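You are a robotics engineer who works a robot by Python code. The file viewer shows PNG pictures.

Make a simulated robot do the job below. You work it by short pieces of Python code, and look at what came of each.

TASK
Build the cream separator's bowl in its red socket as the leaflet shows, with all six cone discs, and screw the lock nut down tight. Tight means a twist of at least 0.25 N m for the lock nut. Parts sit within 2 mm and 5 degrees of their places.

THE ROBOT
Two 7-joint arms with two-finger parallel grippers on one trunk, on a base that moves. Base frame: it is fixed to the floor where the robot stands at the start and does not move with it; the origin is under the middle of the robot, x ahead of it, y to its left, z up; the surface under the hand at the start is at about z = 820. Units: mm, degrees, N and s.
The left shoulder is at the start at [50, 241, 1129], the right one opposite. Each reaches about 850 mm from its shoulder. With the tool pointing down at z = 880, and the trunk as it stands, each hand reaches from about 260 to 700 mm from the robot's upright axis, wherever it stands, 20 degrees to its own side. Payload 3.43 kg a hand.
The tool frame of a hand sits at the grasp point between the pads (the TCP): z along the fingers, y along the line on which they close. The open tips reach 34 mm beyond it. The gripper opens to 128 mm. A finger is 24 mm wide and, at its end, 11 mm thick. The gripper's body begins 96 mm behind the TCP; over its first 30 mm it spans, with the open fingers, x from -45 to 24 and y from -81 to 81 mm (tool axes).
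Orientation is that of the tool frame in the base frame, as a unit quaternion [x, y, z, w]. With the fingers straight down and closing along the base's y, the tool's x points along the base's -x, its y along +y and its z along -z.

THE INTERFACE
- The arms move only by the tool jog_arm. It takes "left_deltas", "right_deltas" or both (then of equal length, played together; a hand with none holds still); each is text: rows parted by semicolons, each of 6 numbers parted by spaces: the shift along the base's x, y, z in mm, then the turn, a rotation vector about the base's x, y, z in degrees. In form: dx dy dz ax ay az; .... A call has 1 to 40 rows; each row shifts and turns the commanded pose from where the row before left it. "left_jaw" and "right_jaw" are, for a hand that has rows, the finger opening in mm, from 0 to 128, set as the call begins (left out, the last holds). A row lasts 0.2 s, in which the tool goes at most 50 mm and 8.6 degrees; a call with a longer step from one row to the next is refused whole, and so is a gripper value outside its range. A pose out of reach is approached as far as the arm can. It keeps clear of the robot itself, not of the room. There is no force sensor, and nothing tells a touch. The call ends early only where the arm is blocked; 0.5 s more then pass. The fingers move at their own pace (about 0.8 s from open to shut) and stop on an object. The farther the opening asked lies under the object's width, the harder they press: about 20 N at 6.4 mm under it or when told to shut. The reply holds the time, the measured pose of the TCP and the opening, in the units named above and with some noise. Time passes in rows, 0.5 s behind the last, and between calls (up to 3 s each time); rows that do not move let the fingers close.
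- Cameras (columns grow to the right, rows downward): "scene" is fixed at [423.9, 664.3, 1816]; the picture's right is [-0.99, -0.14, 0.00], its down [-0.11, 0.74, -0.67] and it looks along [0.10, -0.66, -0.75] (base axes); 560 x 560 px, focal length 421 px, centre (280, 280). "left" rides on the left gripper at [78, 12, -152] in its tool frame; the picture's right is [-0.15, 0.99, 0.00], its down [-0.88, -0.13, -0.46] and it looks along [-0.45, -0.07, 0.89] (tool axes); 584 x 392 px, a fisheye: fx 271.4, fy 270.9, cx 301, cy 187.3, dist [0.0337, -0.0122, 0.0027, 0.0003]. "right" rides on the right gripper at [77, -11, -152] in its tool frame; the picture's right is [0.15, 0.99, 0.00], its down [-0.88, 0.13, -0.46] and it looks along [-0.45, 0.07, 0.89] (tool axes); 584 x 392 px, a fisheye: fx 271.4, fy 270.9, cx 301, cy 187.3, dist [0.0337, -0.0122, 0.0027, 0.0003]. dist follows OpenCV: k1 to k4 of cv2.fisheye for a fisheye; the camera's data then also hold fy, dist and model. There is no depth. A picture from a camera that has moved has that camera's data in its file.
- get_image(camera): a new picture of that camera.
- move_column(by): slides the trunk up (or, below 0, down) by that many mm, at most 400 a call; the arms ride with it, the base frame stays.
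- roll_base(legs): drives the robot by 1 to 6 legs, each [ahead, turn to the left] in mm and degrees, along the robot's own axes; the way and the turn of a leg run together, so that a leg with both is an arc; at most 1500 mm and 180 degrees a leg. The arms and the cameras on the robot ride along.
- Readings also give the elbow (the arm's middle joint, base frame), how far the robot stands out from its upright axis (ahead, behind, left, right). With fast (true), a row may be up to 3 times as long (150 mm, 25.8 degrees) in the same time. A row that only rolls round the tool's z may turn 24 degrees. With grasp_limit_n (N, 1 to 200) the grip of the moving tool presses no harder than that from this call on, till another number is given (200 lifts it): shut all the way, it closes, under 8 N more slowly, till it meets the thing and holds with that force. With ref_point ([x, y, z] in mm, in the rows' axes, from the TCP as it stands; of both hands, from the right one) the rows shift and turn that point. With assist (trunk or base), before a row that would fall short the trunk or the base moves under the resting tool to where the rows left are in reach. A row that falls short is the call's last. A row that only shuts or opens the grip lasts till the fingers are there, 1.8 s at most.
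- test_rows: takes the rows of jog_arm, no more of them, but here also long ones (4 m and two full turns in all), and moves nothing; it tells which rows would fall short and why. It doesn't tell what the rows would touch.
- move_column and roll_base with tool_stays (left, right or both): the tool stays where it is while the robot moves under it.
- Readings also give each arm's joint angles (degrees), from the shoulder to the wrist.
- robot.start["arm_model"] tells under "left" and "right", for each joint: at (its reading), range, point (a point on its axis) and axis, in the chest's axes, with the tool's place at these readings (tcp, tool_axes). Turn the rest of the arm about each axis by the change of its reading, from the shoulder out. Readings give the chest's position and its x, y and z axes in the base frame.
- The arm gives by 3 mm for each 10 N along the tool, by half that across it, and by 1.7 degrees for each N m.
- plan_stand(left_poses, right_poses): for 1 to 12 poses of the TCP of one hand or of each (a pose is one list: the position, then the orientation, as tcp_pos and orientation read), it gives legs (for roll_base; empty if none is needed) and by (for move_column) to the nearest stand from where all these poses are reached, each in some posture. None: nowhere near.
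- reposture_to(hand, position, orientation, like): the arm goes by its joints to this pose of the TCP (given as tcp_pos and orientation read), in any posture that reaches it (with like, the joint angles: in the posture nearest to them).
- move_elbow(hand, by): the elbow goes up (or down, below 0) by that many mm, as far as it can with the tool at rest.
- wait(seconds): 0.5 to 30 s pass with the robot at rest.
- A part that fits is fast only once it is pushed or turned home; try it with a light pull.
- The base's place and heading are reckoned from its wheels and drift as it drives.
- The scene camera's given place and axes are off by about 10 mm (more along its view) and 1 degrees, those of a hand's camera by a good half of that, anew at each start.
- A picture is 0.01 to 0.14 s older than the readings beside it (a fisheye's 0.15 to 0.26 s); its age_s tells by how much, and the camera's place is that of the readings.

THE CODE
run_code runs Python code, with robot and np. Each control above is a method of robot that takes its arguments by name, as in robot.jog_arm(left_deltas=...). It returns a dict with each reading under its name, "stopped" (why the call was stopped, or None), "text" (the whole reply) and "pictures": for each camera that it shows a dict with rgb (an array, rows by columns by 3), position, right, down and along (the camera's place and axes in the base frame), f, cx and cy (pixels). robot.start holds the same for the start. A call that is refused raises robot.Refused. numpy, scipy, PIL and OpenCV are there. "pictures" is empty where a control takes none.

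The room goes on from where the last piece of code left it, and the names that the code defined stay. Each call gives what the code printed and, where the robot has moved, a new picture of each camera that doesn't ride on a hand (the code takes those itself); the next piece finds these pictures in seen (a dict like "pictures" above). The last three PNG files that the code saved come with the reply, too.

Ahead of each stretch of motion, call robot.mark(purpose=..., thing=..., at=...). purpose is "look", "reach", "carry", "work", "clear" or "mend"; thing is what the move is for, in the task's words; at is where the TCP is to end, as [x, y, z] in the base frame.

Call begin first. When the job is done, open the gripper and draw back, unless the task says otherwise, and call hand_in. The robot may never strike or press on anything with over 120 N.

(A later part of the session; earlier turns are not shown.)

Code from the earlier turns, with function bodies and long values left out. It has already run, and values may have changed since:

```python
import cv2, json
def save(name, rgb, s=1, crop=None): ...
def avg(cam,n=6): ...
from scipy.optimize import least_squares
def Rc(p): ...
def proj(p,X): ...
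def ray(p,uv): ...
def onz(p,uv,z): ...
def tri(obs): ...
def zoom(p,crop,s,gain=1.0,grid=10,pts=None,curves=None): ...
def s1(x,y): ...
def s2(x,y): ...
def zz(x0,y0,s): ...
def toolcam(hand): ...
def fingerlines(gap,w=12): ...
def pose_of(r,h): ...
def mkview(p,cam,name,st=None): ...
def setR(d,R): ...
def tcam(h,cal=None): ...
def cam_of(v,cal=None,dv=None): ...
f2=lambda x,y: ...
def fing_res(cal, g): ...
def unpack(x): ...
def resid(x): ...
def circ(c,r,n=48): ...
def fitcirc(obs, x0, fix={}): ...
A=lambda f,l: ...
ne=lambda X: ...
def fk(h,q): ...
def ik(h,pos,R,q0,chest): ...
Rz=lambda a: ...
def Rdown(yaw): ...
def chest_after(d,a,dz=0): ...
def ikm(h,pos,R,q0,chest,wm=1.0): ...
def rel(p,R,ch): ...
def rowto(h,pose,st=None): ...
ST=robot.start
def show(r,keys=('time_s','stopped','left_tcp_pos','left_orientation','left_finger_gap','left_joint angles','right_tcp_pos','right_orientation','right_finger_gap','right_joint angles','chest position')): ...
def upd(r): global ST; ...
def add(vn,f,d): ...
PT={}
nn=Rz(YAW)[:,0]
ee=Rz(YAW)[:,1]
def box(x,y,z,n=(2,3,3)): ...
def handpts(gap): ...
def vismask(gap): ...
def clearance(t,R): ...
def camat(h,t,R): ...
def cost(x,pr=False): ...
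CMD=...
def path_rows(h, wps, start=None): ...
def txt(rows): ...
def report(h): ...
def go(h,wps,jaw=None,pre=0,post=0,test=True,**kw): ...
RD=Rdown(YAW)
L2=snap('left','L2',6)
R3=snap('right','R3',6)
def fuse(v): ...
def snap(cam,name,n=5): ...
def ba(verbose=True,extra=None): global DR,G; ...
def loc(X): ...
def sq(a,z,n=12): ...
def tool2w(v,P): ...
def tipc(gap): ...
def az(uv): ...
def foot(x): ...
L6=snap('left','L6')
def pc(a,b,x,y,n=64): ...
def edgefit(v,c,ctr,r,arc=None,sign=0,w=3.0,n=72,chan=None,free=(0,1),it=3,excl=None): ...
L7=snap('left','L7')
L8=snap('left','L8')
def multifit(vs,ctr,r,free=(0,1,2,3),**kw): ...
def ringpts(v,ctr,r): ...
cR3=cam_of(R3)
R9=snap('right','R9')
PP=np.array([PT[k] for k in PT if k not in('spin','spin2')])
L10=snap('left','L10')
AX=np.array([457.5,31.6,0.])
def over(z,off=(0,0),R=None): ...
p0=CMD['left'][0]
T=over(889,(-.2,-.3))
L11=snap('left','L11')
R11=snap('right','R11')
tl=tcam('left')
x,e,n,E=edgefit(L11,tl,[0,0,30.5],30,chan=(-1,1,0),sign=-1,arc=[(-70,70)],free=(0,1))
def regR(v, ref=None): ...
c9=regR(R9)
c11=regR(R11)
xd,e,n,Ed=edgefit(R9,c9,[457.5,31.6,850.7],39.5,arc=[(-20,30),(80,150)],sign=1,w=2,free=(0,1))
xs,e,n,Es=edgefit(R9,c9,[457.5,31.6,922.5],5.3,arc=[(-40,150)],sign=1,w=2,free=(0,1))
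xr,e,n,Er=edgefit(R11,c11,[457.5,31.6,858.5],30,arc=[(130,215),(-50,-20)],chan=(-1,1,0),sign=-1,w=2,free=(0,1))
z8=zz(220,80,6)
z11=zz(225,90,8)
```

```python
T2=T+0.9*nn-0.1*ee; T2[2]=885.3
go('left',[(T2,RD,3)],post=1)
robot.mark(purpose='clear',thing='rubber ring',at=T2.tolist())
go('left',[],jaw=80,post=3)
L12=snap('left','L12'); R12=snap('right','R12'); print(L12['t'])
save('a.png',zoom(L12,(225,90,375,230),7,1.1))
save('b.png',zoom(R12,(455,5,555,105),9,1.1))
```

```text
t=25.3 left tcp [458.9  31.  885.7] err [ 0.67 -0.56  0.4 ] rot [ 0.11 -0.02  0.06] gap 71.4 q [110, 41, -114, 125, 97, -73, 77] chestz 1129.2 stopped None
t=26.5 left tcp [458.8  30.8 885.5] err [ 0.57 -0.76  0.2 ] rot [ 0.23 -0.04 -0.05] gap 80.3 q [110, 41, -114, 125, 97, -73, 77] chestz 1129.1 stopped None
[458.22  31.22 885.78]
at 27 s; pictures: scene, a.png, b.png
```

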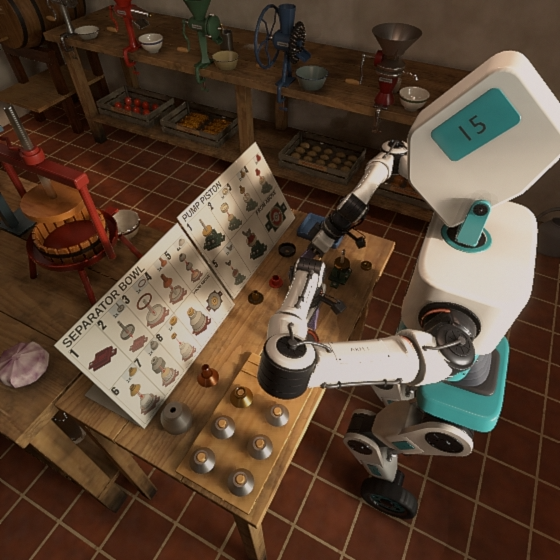

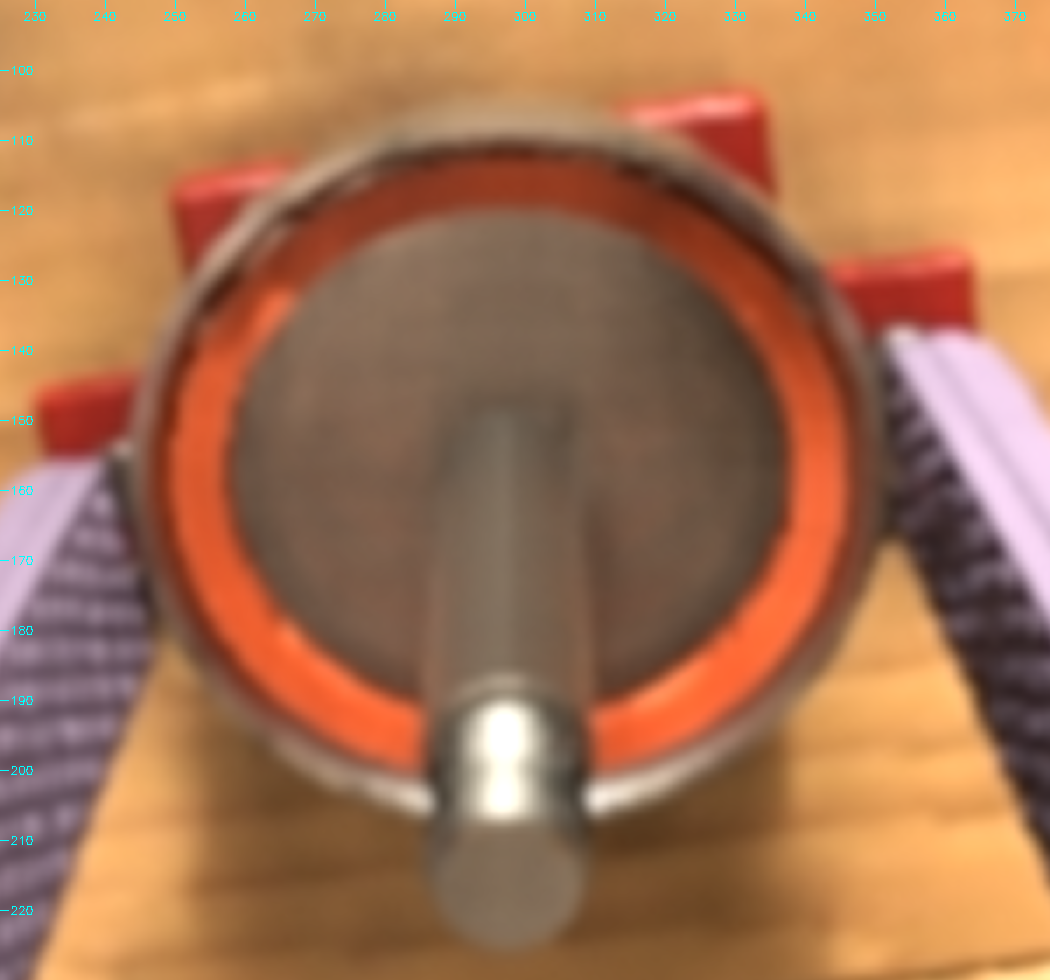

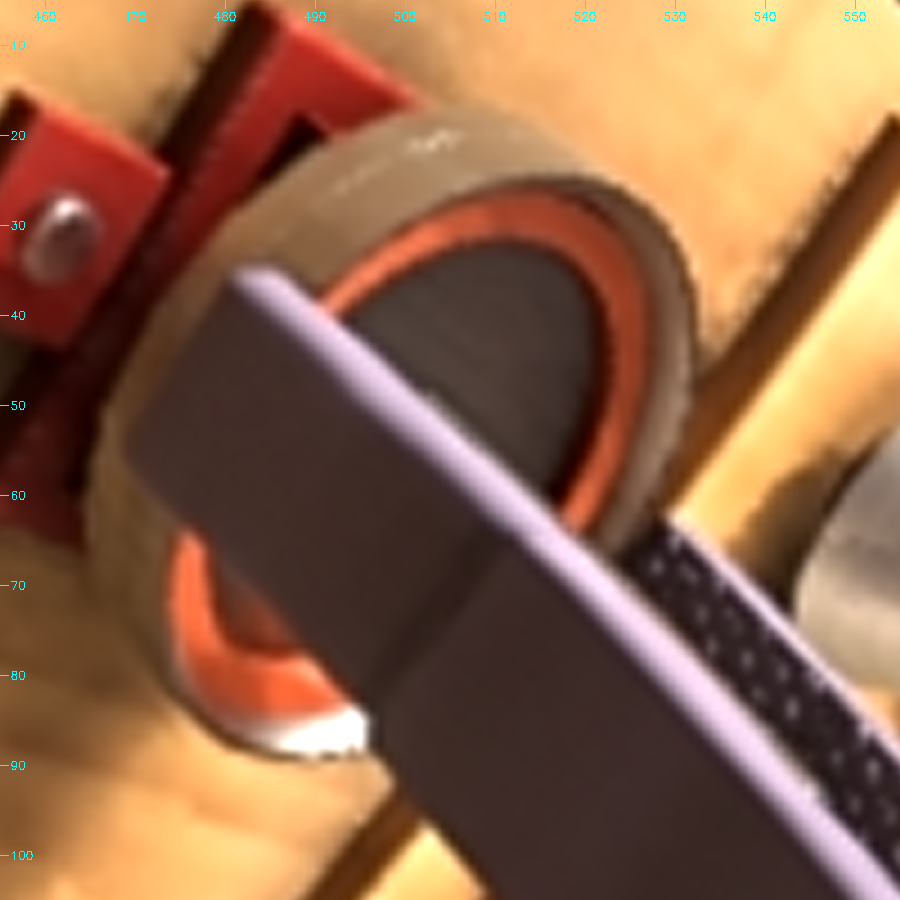

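```python
DI=np.array([694.8,161.3,883.]); p0=CMD['left'][0]
robot.mark(purpose='reach',thing='copper distributor',at=DI.tolist())
go('left',[(p0+[0,0,14],RD,20,10),(p0+nn*60+[0,0,35],RD,35,25),(DI+[0,0,50],RD,45,25),(DI,RD,16)],jaw=44,post=2)
L13=snap('left','L13'); R13=snap('right','R13'); print(L13['t'])
c13=regR(R13)
cv=[circ([*DI[:2],873],9,24),circ([*DI[:2],821],28),circ([*DI[:2],843],14,24)]
save('a.png',zoom(L13,(235,95,365,225),8,1.1,curves=[proj(cam_of(L13),k) for k in cv]))
x,e,n,E=edgefit(R13,c13,[*AX[:2],845.5],30,chan=(-1,1,0),sign=-1,arc=[(160,330)],w=2,free=(2,)); print(x,e,n)
save('b.png',zoom(R13,(455,5,575,200),6,1.1,curves=[E],pts=proj(c13,tool2w(L13,tipc(44)))))
```

```text
t=29.4 left tcp [695.  160.5 883.1] err [ 0.2 -0.8  0.1] rot [-0.15 -0.21  0.06] gap 44.0 q [103, 48, -113, 76, 102, -79, 24] chestz 1128.6 stopped None
[694.66 160.52 883.28]
[457.5   31.6  847.17  30.  ] 0.500821870102312 35
at 29 s; pictures: scene, a.png, b.png
```

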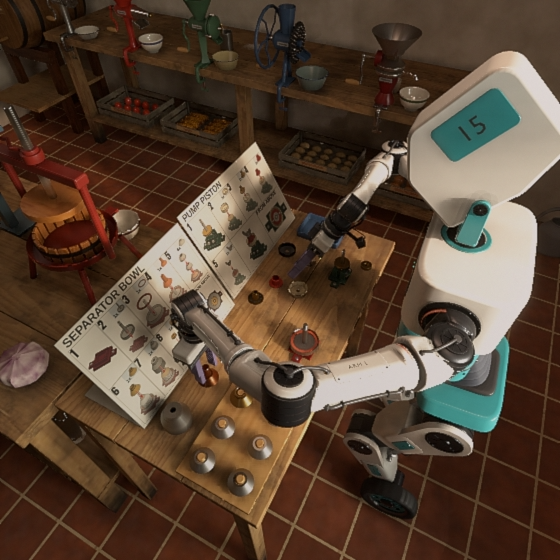

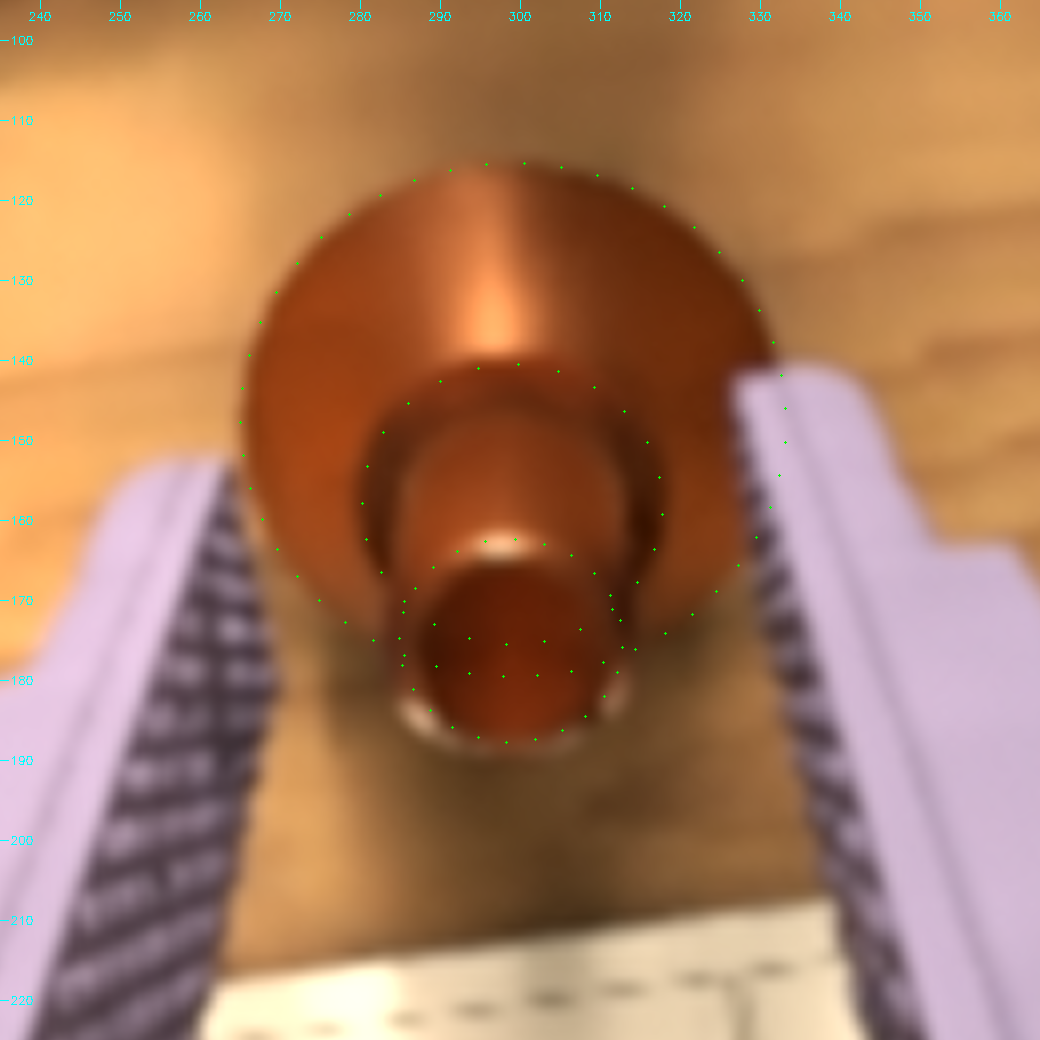

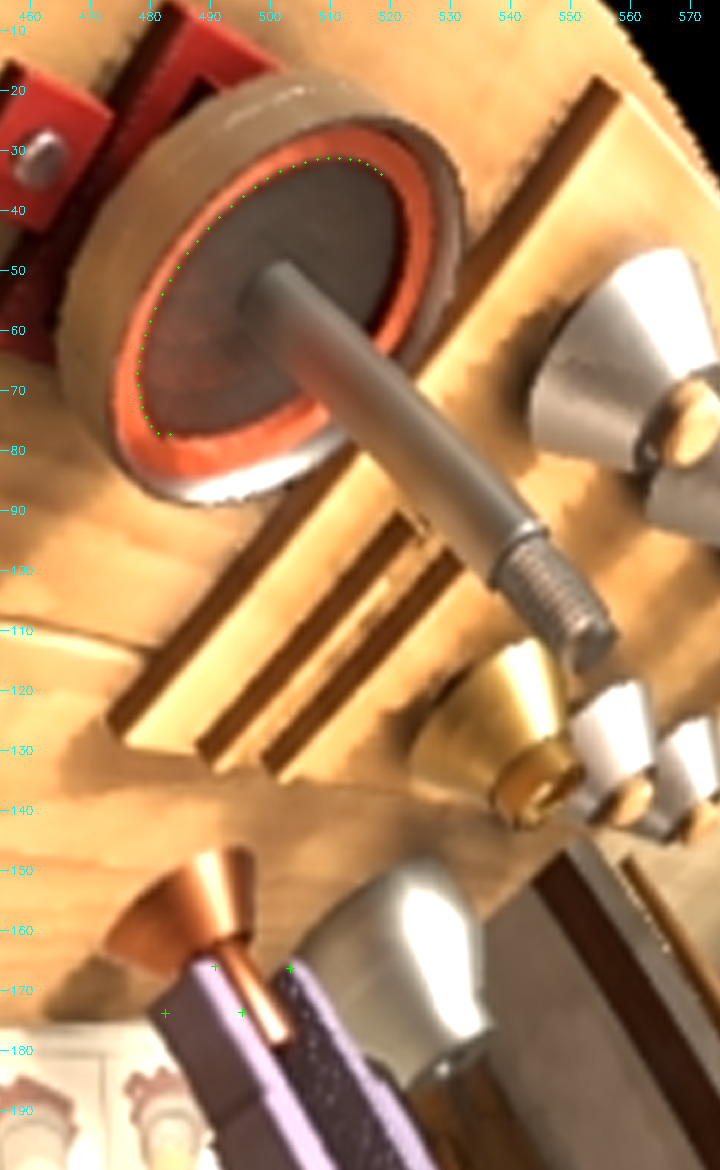

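```python
for v,uv in((L11,(296,215.75)),(L12,(297.3,216.1)),(L8,(296.3,205.8))): print(onz(cam_of(v),uv,922.9))
AX=np.array([457.8,31.0,0])
go('left',[(DI+0.6*ee,RD,2)],jaw=0,post=3,grasp_limit_n=16)
L14=snap('left','L14')
x,e,n,E=edgefit(L14,tl,[0,0,62],28,arc=[(-75,75)],w=2.5,free=(0,1)); print(x,e,n); OFF=x[:2].copy()
x2,e,n,E2=edgefit(L14,tl,[0,0,10],7.7,arc=[(-80,80)],sign=1,w=2.5,free=(0,1)); print(x2,e,n)
save('a.png',zoom(L14,(235,95,365,225),6,1.1,curves=[E,E2]))
assert 15<ST['left_finger_gap']<24 and np.abs(OFF).max()<2.5
robot.mark(purpose='carry',thing='copper distributor onto the spindle',at=over(905).tolist())
p0=CMD['left'][0]; T=over(989,OFF)
go('left',[([p0[0],p0[1],985],RD,35,50),([T[0],T[1],1004],RD,45,14),(T,RD,12)],post=2)
L15=snap('left','L15'); R15=snap('right','R15'); c15=regR(R15); print(L15['t'],T)
x,e,n,E=edgefit(L15,tl,[*OFF,62],28,arc=[(-75,75)],w=2.5,free=(0,1)); print(x,e,n); ax=tool2w(L15,x[:3])[0]; print(ax)
save('b.png',zoom(L15,(225,55,375,215),6,1.1,pts=proj(cam_of(L15),PP),curves=[E,proj(cam_of(L15),circ([*AX[:2],850.7],39.5))]))
save('c.png',zoom(R15,(500,60,584,180),9,1.1,curves=[proj(c15,circ(ax,28)),proj(c15,circ([*AX[:2],922.9],5.3,16))]))
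```

```text
[[457.88  30.41 922.9 ]]
[[458.32  31.27 922.9 ]]
[[457.32  31.09 922.9 ]]
t=31.2 left tcp [696.  162.3 883.4] err [1.   0.43 0.4 ] rot [-0.15 -0.21  0.06] gap 20.2 q [103, 48, -113, 76, 102, -79, 24] chestz 1128.6 stopped None
[ 0.74 -0.11 62.   28.  ] 0.06217404057553182 30
[ 0.68 -0.48 10.    7.7 ] 0.16762981876645372 22
t=34.1 left tcp [458.8  30.6 988.9] err [ 0.27 -0.27 -0.1 ] rot [-0.04 -0.23  0.06] gap 20.2 q [122, 42, -106, 122, 113, -83, 73] chestz 1128.7 stopped None
[458.96  30.04 989.94] [458.53  30.87 989.  ]
[ 0.82 -0.01 62.   28.  ] 0.24222657978406084 31
[458.3   30.24 927.94]
at 34 s; pictures: scene, a.png, b.png, c.png
```

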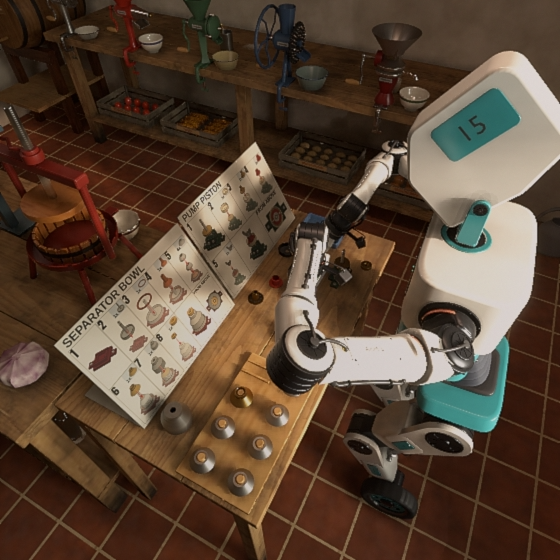

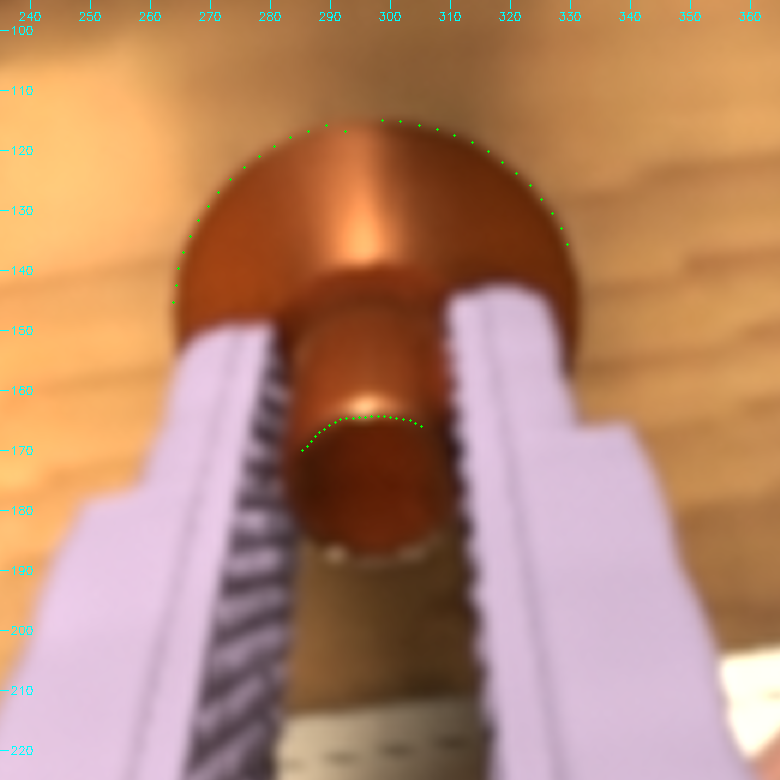

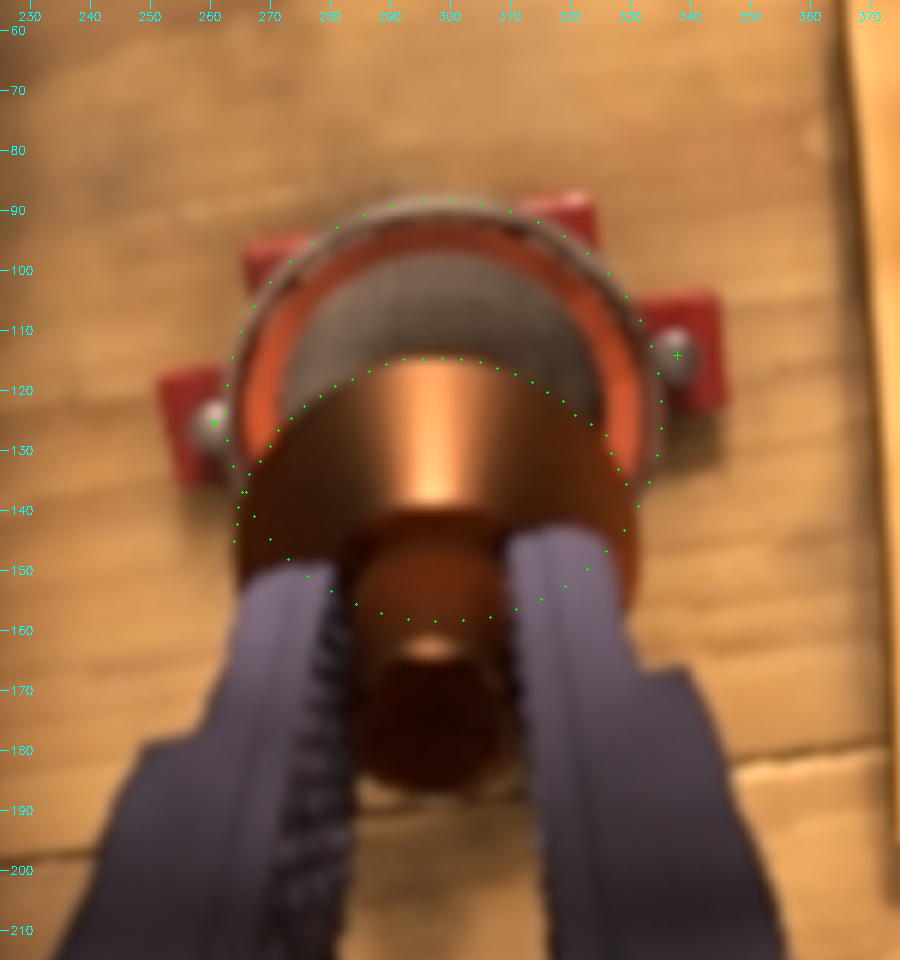

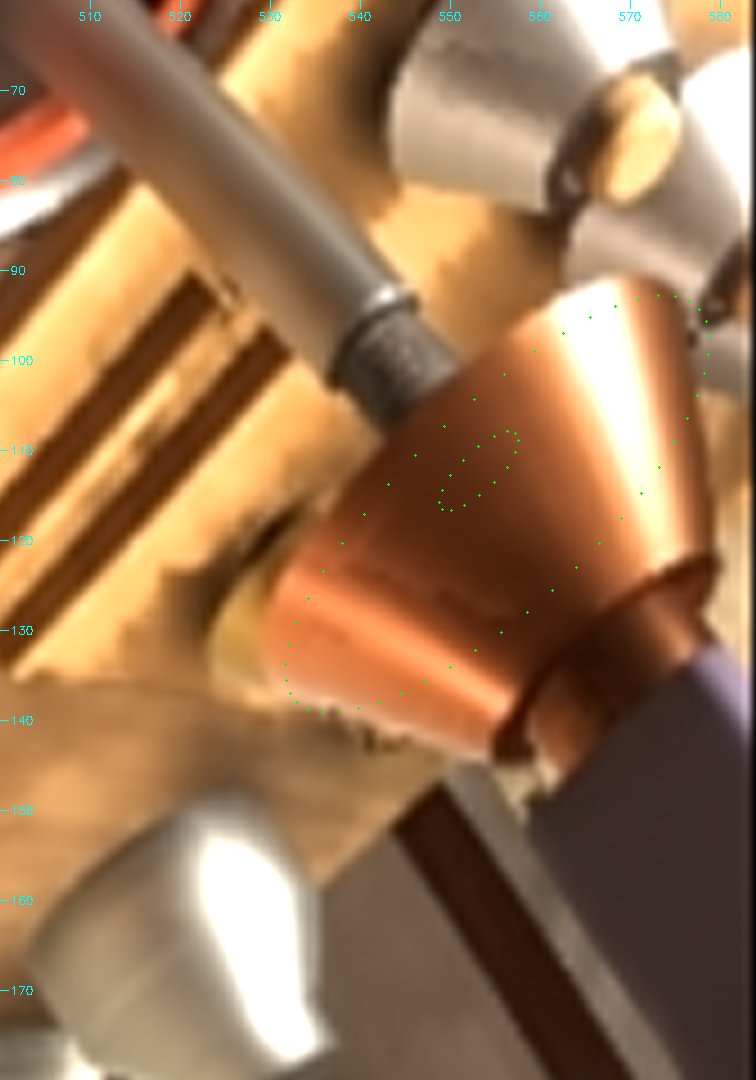

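```python
T=T+np.array([-.5,.5,0])
go('left',[([T[0],T[1],962],RD,8)])
if abs(ST['left_tcp_pos'][2]-962)<1.5:
    go('left',[([T[0],T[1],938],RD,10)],post=1)
L16=snap('left','L16'); R16=snap('right','R16'); c16=regR(R16); print(L16['t'])
x,e,n,E=edgefit(L16,tl,[*OFF,63.4],28,arc=[(-75,75)],w=2.5,free=(0,1)); print(x,e,n)
save('b.png',zoom(L16,(225,75,375,215),6,1.1,curves=[E]))
save('c.png',zoom(R16,(460,10,584,140),7,1.1))
```

```text
t=35.3 left tcp [458.8  30.8 962.2] err [ 0.77 -0.57  0.2 ] rot [-0.04 -0.23  0.06] gap 20.2 q [119, 42, -108, 123, 109, -81, 74] chestz 1128.7 stopped None
t=36.5 left tcp [458.2  30.5 937.2] err [ 0.17 -0.87 -0.8 ] rot [ 0.    0.   -0.05] gap 20.0 q [117, 42, -111, 124, 106, -78, 75] chestz 1127.6 stopped None
[457.96  30.39 937.52]
[ 0.89 -0.06 63.4  28.  ] 0.12269444409015456 28
at 37 s; pictures: scene, b.png, c.png
```

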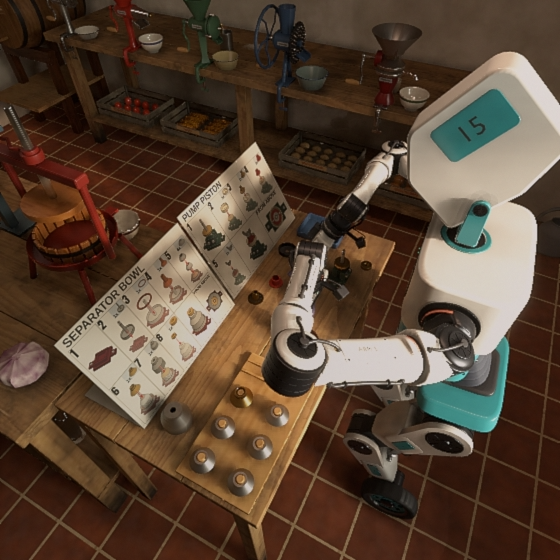

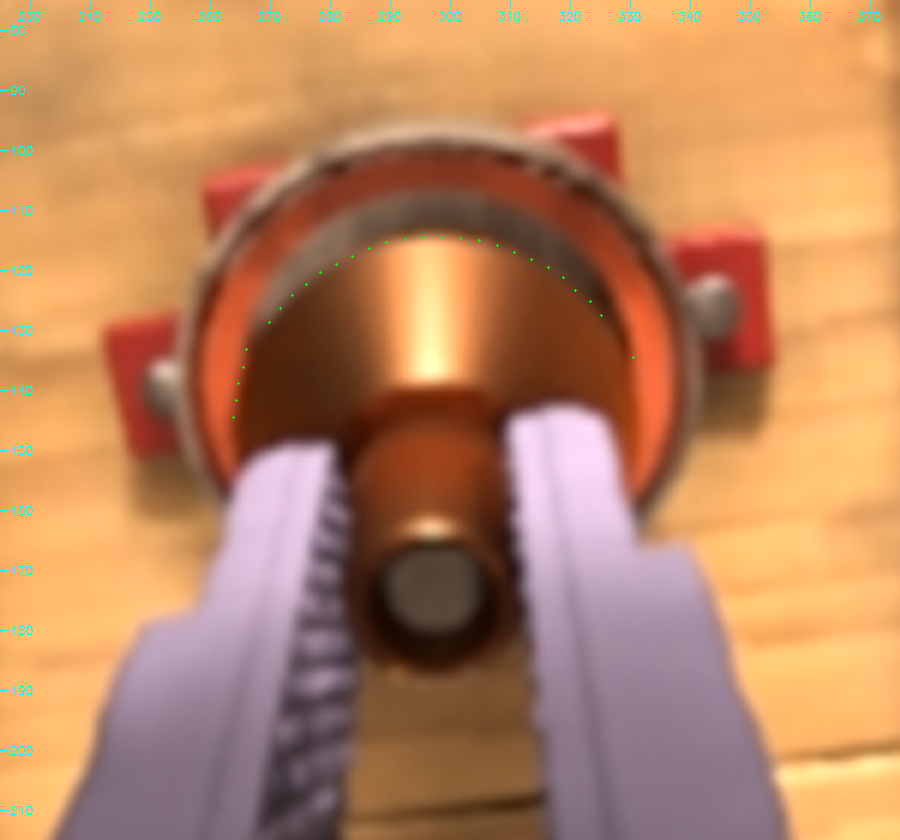

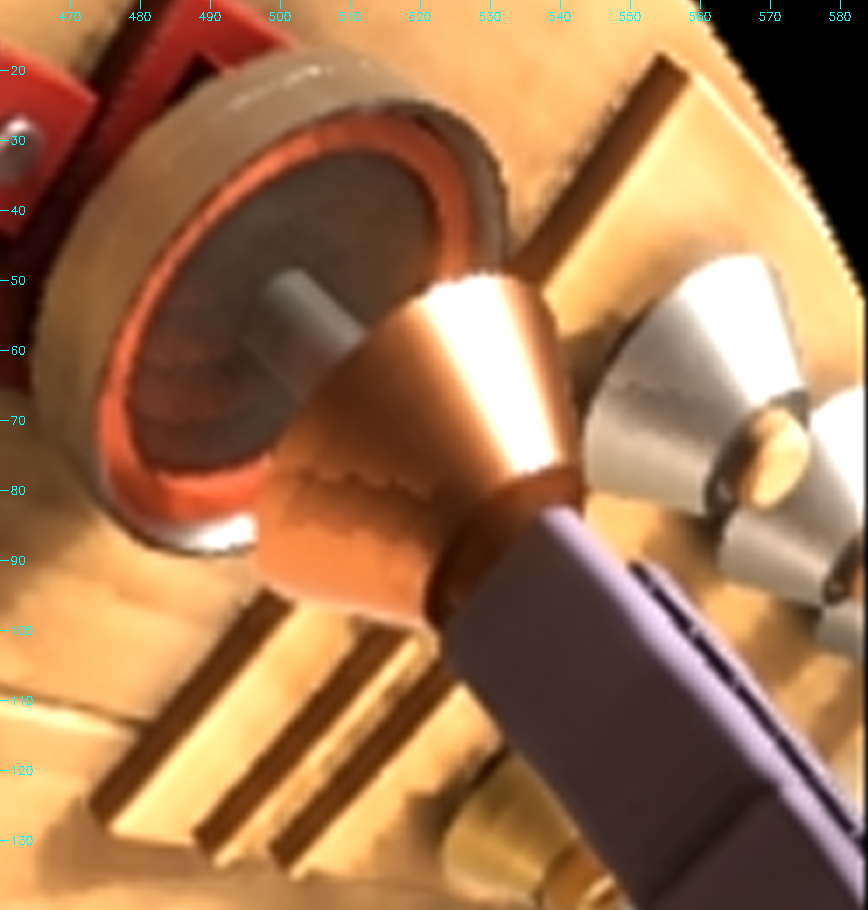

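```python
go('left',[([T[0],T[1],912],RD,14),([T[0],T[1],905],RD,5)],post=2)
L17=snap('left','L17'); R17=snap('right','R17'); c17=regR(R17); print(L17['t'])
x,e,n,E=edgefit(L17,tl,[*OFF,63.4],28,arc=[(-75,75)],w=2.5,free=(0,1)); print(x,e,n)
save('b.png',zoom(L17,(225,85,375,225),6,1.1,curves=[E]))
save('c.png',zoom(R17,(460,10,570,120),9,1.1,curves=[proj(c17,circ([*AX[:2],843],28))]))
```

```text
t=37.8 left tcp [458.1  31.  906.5] err [ 0.07 -0.37  1.5 ] rot [-0.06 -0.34 -0.05] gap 20.0 q [113, 41, -113, 125, 100, -75, 76] chestz 1127.7 stopped None
[457.54  30.71 906.68]
[ 1.56  1.42 63.4  28.  ] 0.3786953716193867 22
at 38 s; pictures: scene, b.png, c.png
```

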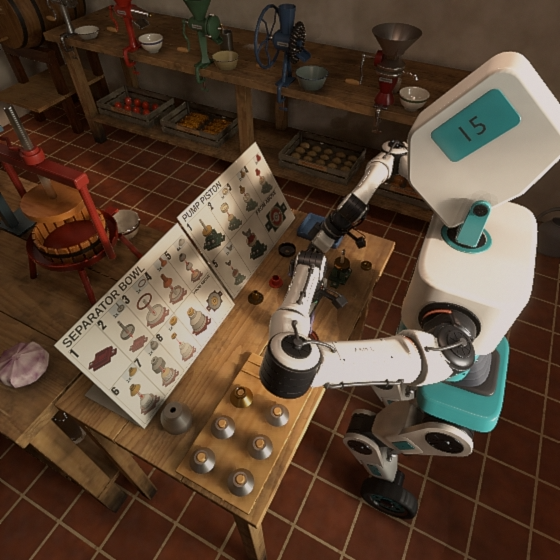

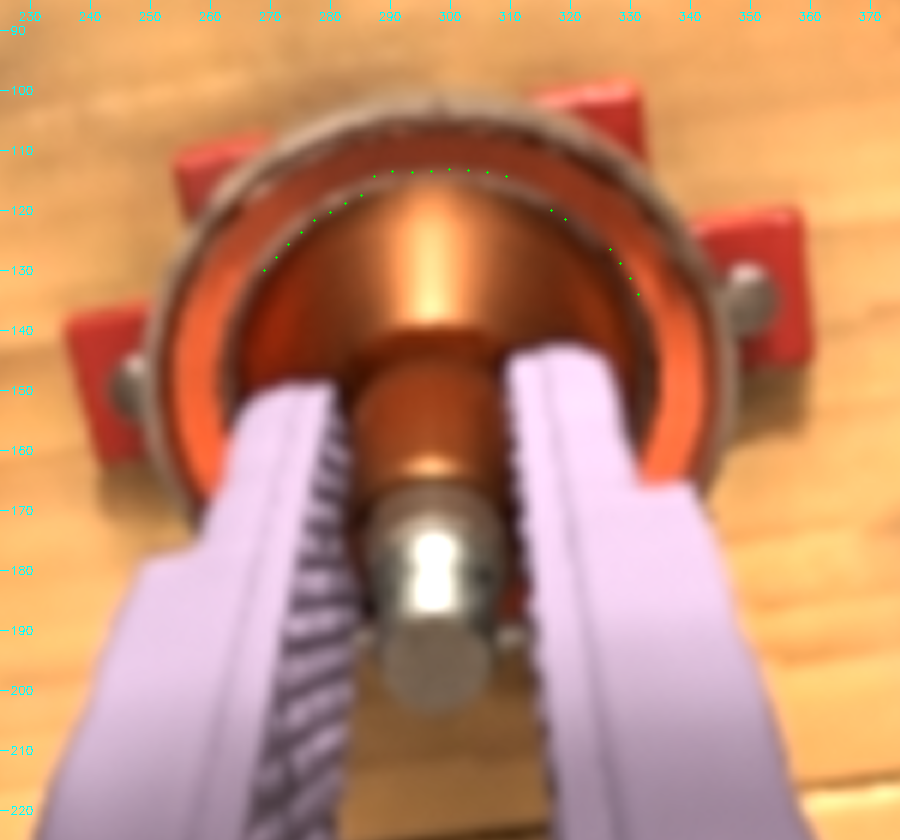

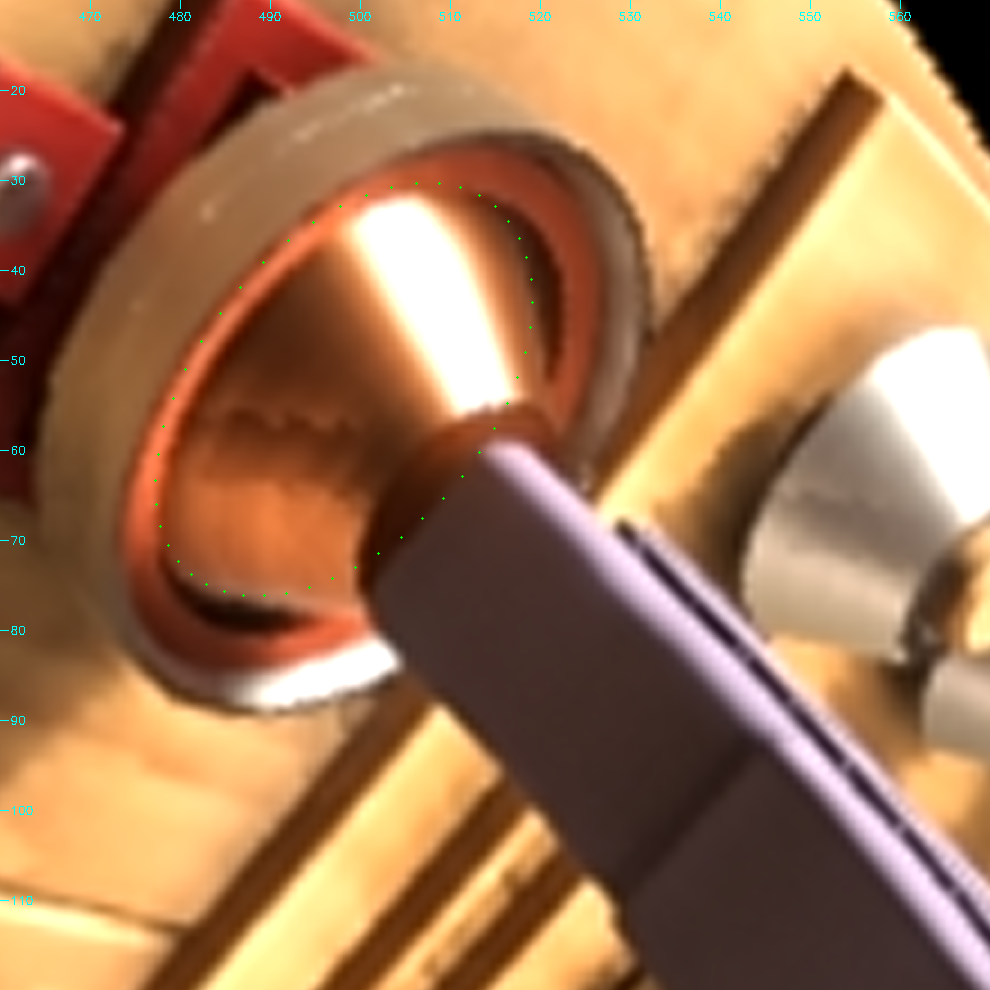

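```python
zq=zz(520,30,14)
save('a.png',zoom(R3,(520,30,584,110),14,0.9,curves=[proj(cR3,circ([*PT['A1'][:2],838],28)),proj(cR3,circ([*PT['A1'][:2],860],14.5,24)),proj(cR3,circ(PT['A1'],9,24))]))
c7=cam_of(L7)
save('b.png',zoom(L7,(400,45,480,130),11,1.0,curves=[proj(c7,circ([*PT['A1'][:2],838],28)),proj(c7,circ([*PT['A1'][:2],860],14.5,24)),proj(c7,circ(PT['A1'],9,24))]))
c2=cam_of(L2)
save('c.png',zoom(L2,(430,0,545,60),11,1.0,curves=[proj(c2,circ([*PT[k][:2],838],28)) for k in('B2','B3')]+[proj(c2,circ([*PT[k][:2],860],14.5,24)) for k in('B2','B3')]))
```

```text
at 38 s; pictures: a.png, b.png, c.png
```

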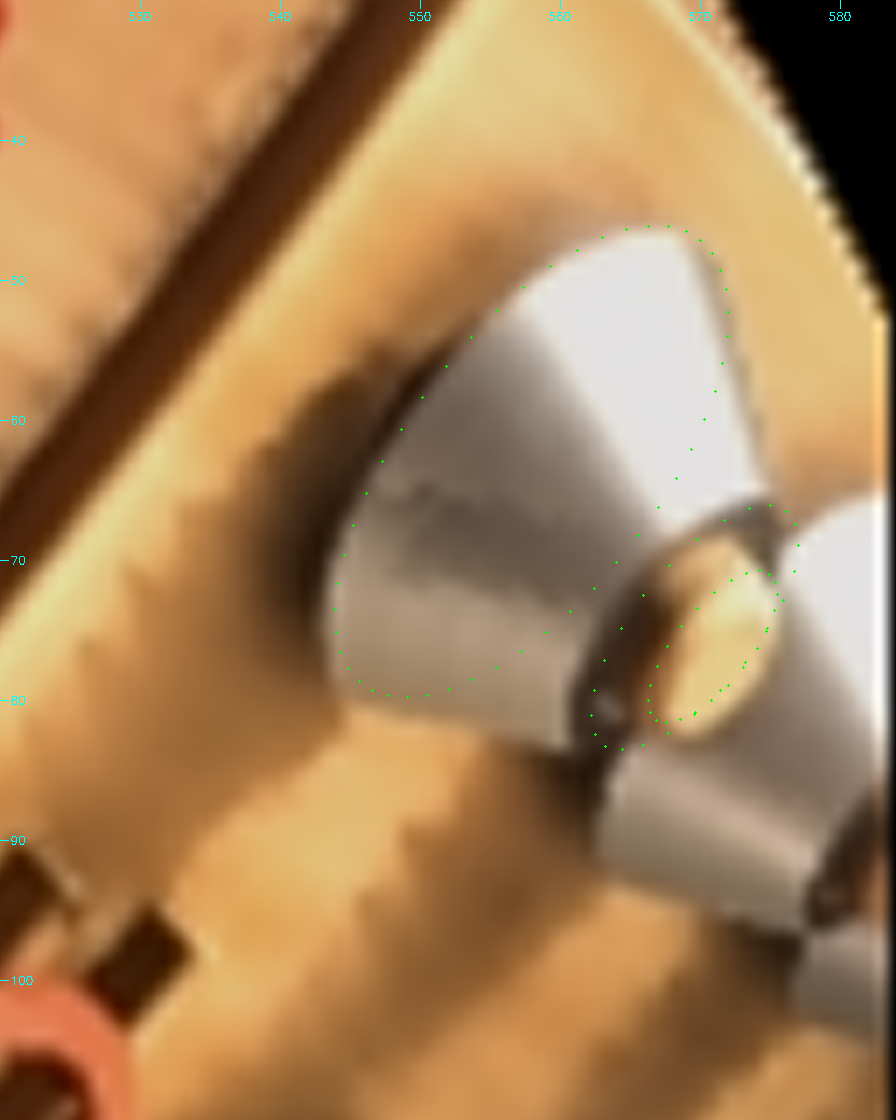

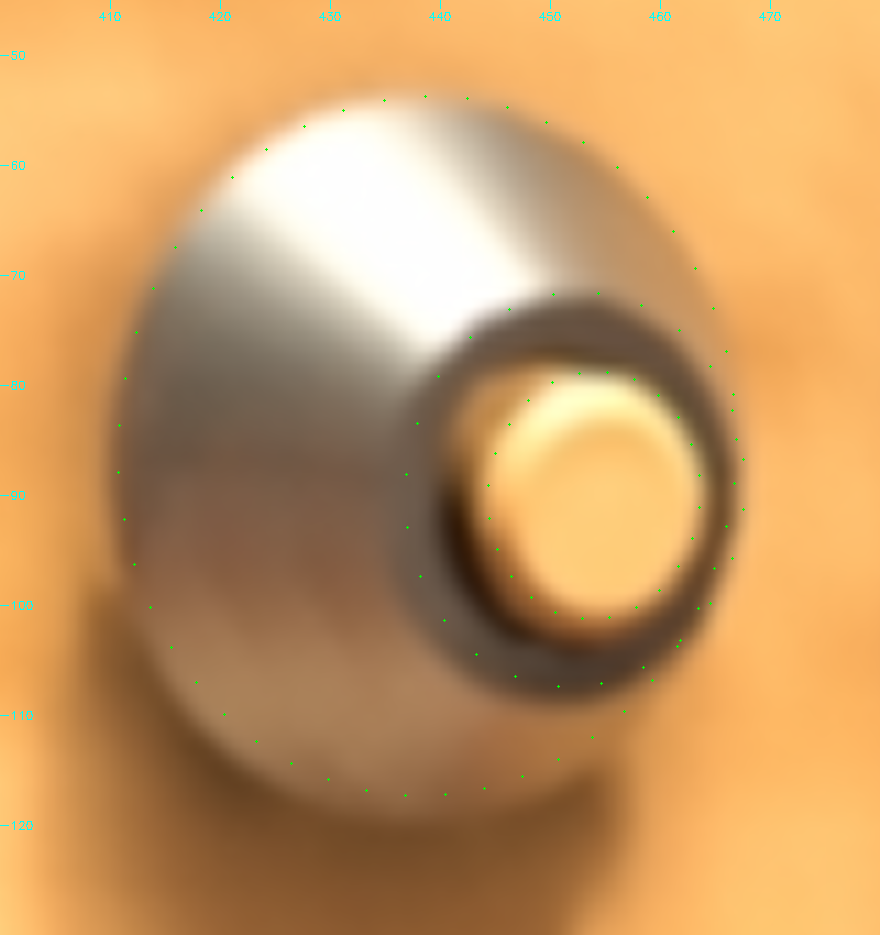

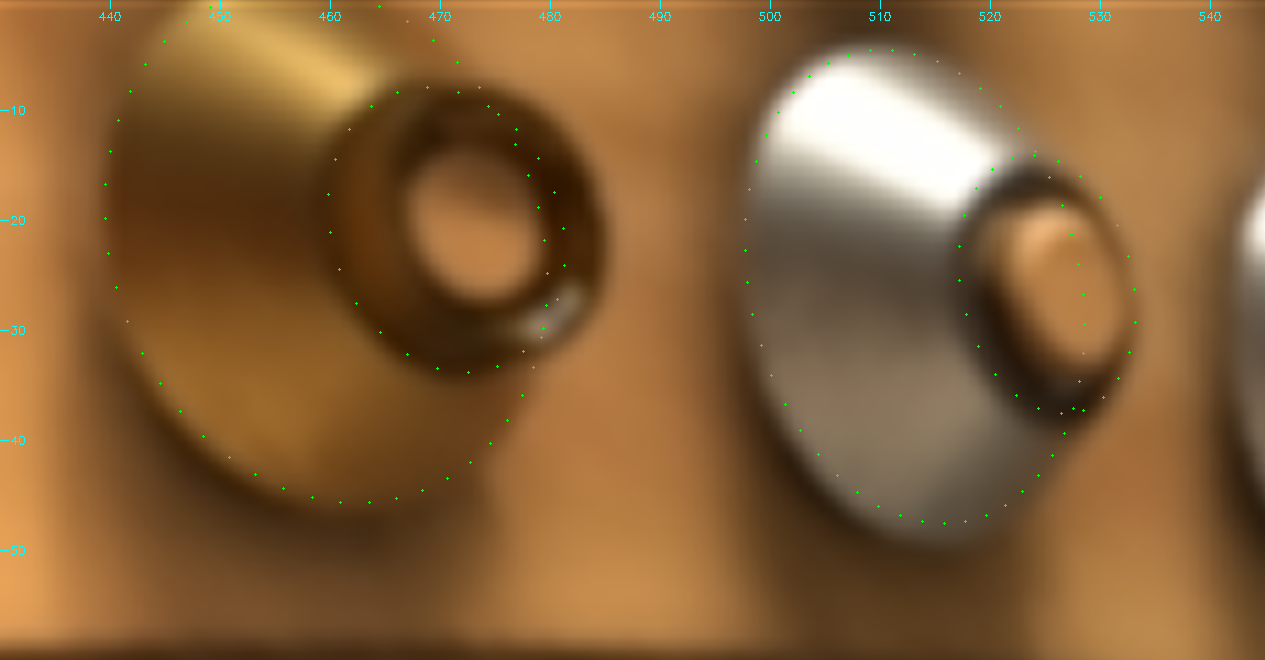

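```python
ZG=868.7
def leave_to(tgt,side,thing,prev,jaw=72,zc=930,release=True):
    p0=CMD['left'][0]
    if release:
        robot.mark(purpose='clear',thing=prev,at=p0.tolist())
        go('left',[(p0+[0,0,1.5],RD,2)],jaw=jaw,post=1)
    robot.mark(purpose='reach',thing=thing,at=[float(v) for v in tgt])
    a=p0+side*40*nn; a[2]=max(zc,p0[2]+15)
    go('left',[(a,RD,30,18),([tgt[0],tgt[1],zc-2],RD,48,30),(tgt,RD,18)],jaw=jaw,post=2)
def discfit(v,z=30.7,r=28.7,off=(0,0),arc=((-70,70),(115,160),(200,245)),free=(0,1)):
    return edgefit(v,tl,[*off,z],r,arc=list(arc),w=3,free=free)
G1=np.array([*PT['A1'][:2],ZG])+0.7*nn
leave_to(G1,-1,'cone disc 1','copper distributor')
L18=snap('left','L18'); R18=snap('right','R18'); c18=regR(R18); print(L18['t'])
x,e,n,E=discfit(L18,free=(0,1,3)); print(x,e,n)
x2,e,n,E2=edgefit(L18,tl,[0,0,10],15,w=3,free=(0,1,3)); print(x2,e,n)
save('b.png',zoom(L18,(225,100,375,220),7,1.0,curves=[E,E2]))
save('c.png',zoom(R18,(460,10,584,125),8,1.0,pts=proj(c18,tool2w(L18,tipc(72)))))
```

```text
t=38.8 left tcp [457.5  30.1 907.3] err [-0.53 -1.27  0.8 ] rot [-0.25 -0.08 -0.05] gap 71.3 q [113, 41, -113, 125, 101, -75, 76] chestz 1127.6 stopped None
t=41.1 left tcp [472.  165.1 869. ] err [0.28 1.11 0.3 ] rot [-0.11  0.02 -0.05] gap 71.3 q [112, 70, -121, 132, 89, -78, 58] chestz 1131.7 stopped None
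[471.57 165.   869.16]
[-0.71 -0.32 30.7  29.09] 0.18161524752319747 47
[-0.57 -0.29 10.   15.26] 0.1343365355433289 63
at 41 s; pictures: scene, b.png, c.png
```

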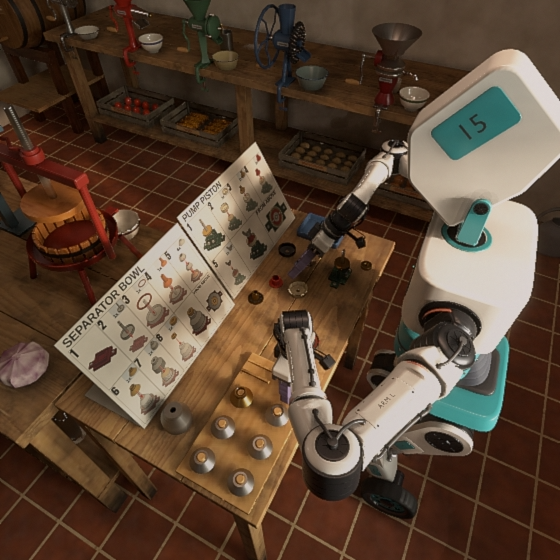

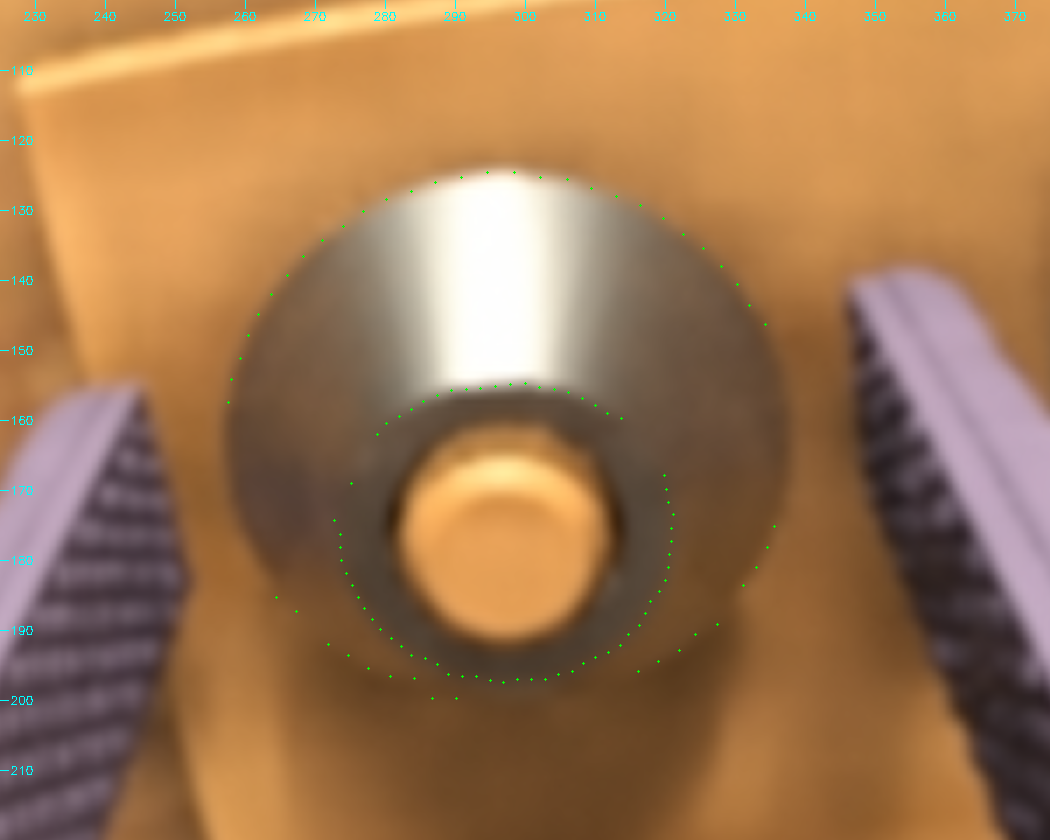

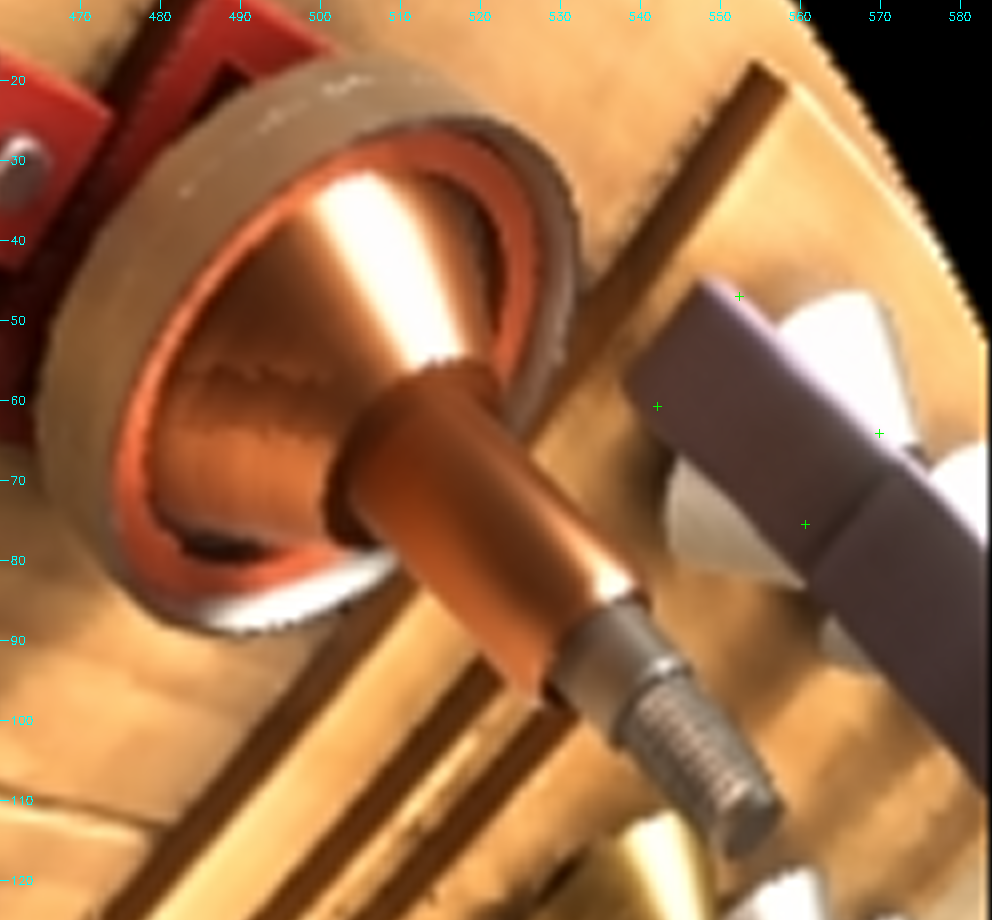

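```python
def grab(name,corr=None,force=10,z=30.9,r=29.0):
    p=CMD['left'][0]
    go('left',[(p+corr,RD,2)] if corr is not None and np.linalg.norm(corr)>0.5 else [],jaw=0,post=3 if corr is not None and np.linalg.norm(corr)>0.5 else 2,grasp_limit_n=force)
    v=snap('left',name); x,e,n,E=edgefit(v,tl,[0,0,z],r,arc=[(-65,65)],w=3,free=(0,1)); x2,e2,n2,E2=edgefit(v,tl,[*x[:2],z-20.7],15.2,w=2,free=(0,1)); print('in hand',x,round(e,2),n,x2,round(e2,2),n2)
    return v,x,x2,E,E2
def carry(off,zh,ztop=978):
    p0=CMD['left'][0]; T=over(zh,off)
    go('left',[([p0[0],p0[1],p0[2]+12],RD,10),([p0[0],p0[1],ztop-6],RD,35,50),([T[0],T[1],ztop],RD,48,14),(T,RD,22)],post=2); return T
L19,x,x2,E,E2=grab('L19')
save('a.png',zoom(L19,(235,110,365,220),6,1.0,curves=[E,E2]))
assert 54<ST['left_finger_gap']<60 and np.abs(x[:2]).max()<2.5
OFF=(x[:2]+x2[:2])/2
robot.mark(purpose='carry',thing='cone disc 1 onto the stack',at=over(886).tolist())
T=carry(OFF,914)
L20=snap('left','L20'); R20=snap('right','R20'); c20=regR(R20); print(L20['t'],T)
x,e,n,E=edgefit(L20,tl,[*OFF,30.9],29,arc=[(-65,65)],w=2.5,free=(0,1)); x2,e2,n2,E2=edgefit(L20,tl,[*OFF,10.2],15.2,w=2,free=(0,1)); print(x,e,x2,e2)
save('b.png',zoom(L20,(240,100,360,220),8,1.1,curves=[E,E2,proj(cam_of(L20),circ([*AX[:2],922.9],5.3,16))]))
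save('c.png',zoom(R20,(460,10,584,135),8,1.0))
```

```text
t=42.5 left tcp [472.2 165.2 868.9] err [0.48 1.21 0.2 ] rot [-0.11  0.02 -0.05] gap 57.0 q [112, 70, -121, 132, 89, -78, 58] chestz 1131.7 stopped None
in hand [-0.41 -0.39 30.9  29.  ] 0.11 26 [-0.58 -0.43 10.2  15.2 ] 0.23 63
t=45.2 left tcp [459.   31.  913.9] err [ 1.53 -0.55 -0.1 ] rot [-0.11  0.02 -0.05] gap 57.0 q [116, 41, -114, 125, 102, -74, 76] chestz 1128.2 stopped None
[458.61  31.19 913.79] [457.47  31.55 914.  ]
[-0.18 -0.34 30.9  29.  ] 0.11586229109458308 [-0.64 -0.47 10.2  15.2 ] 0.369208785717665
at 45 s; pictures: scene, a.png, b.png, c.png
```

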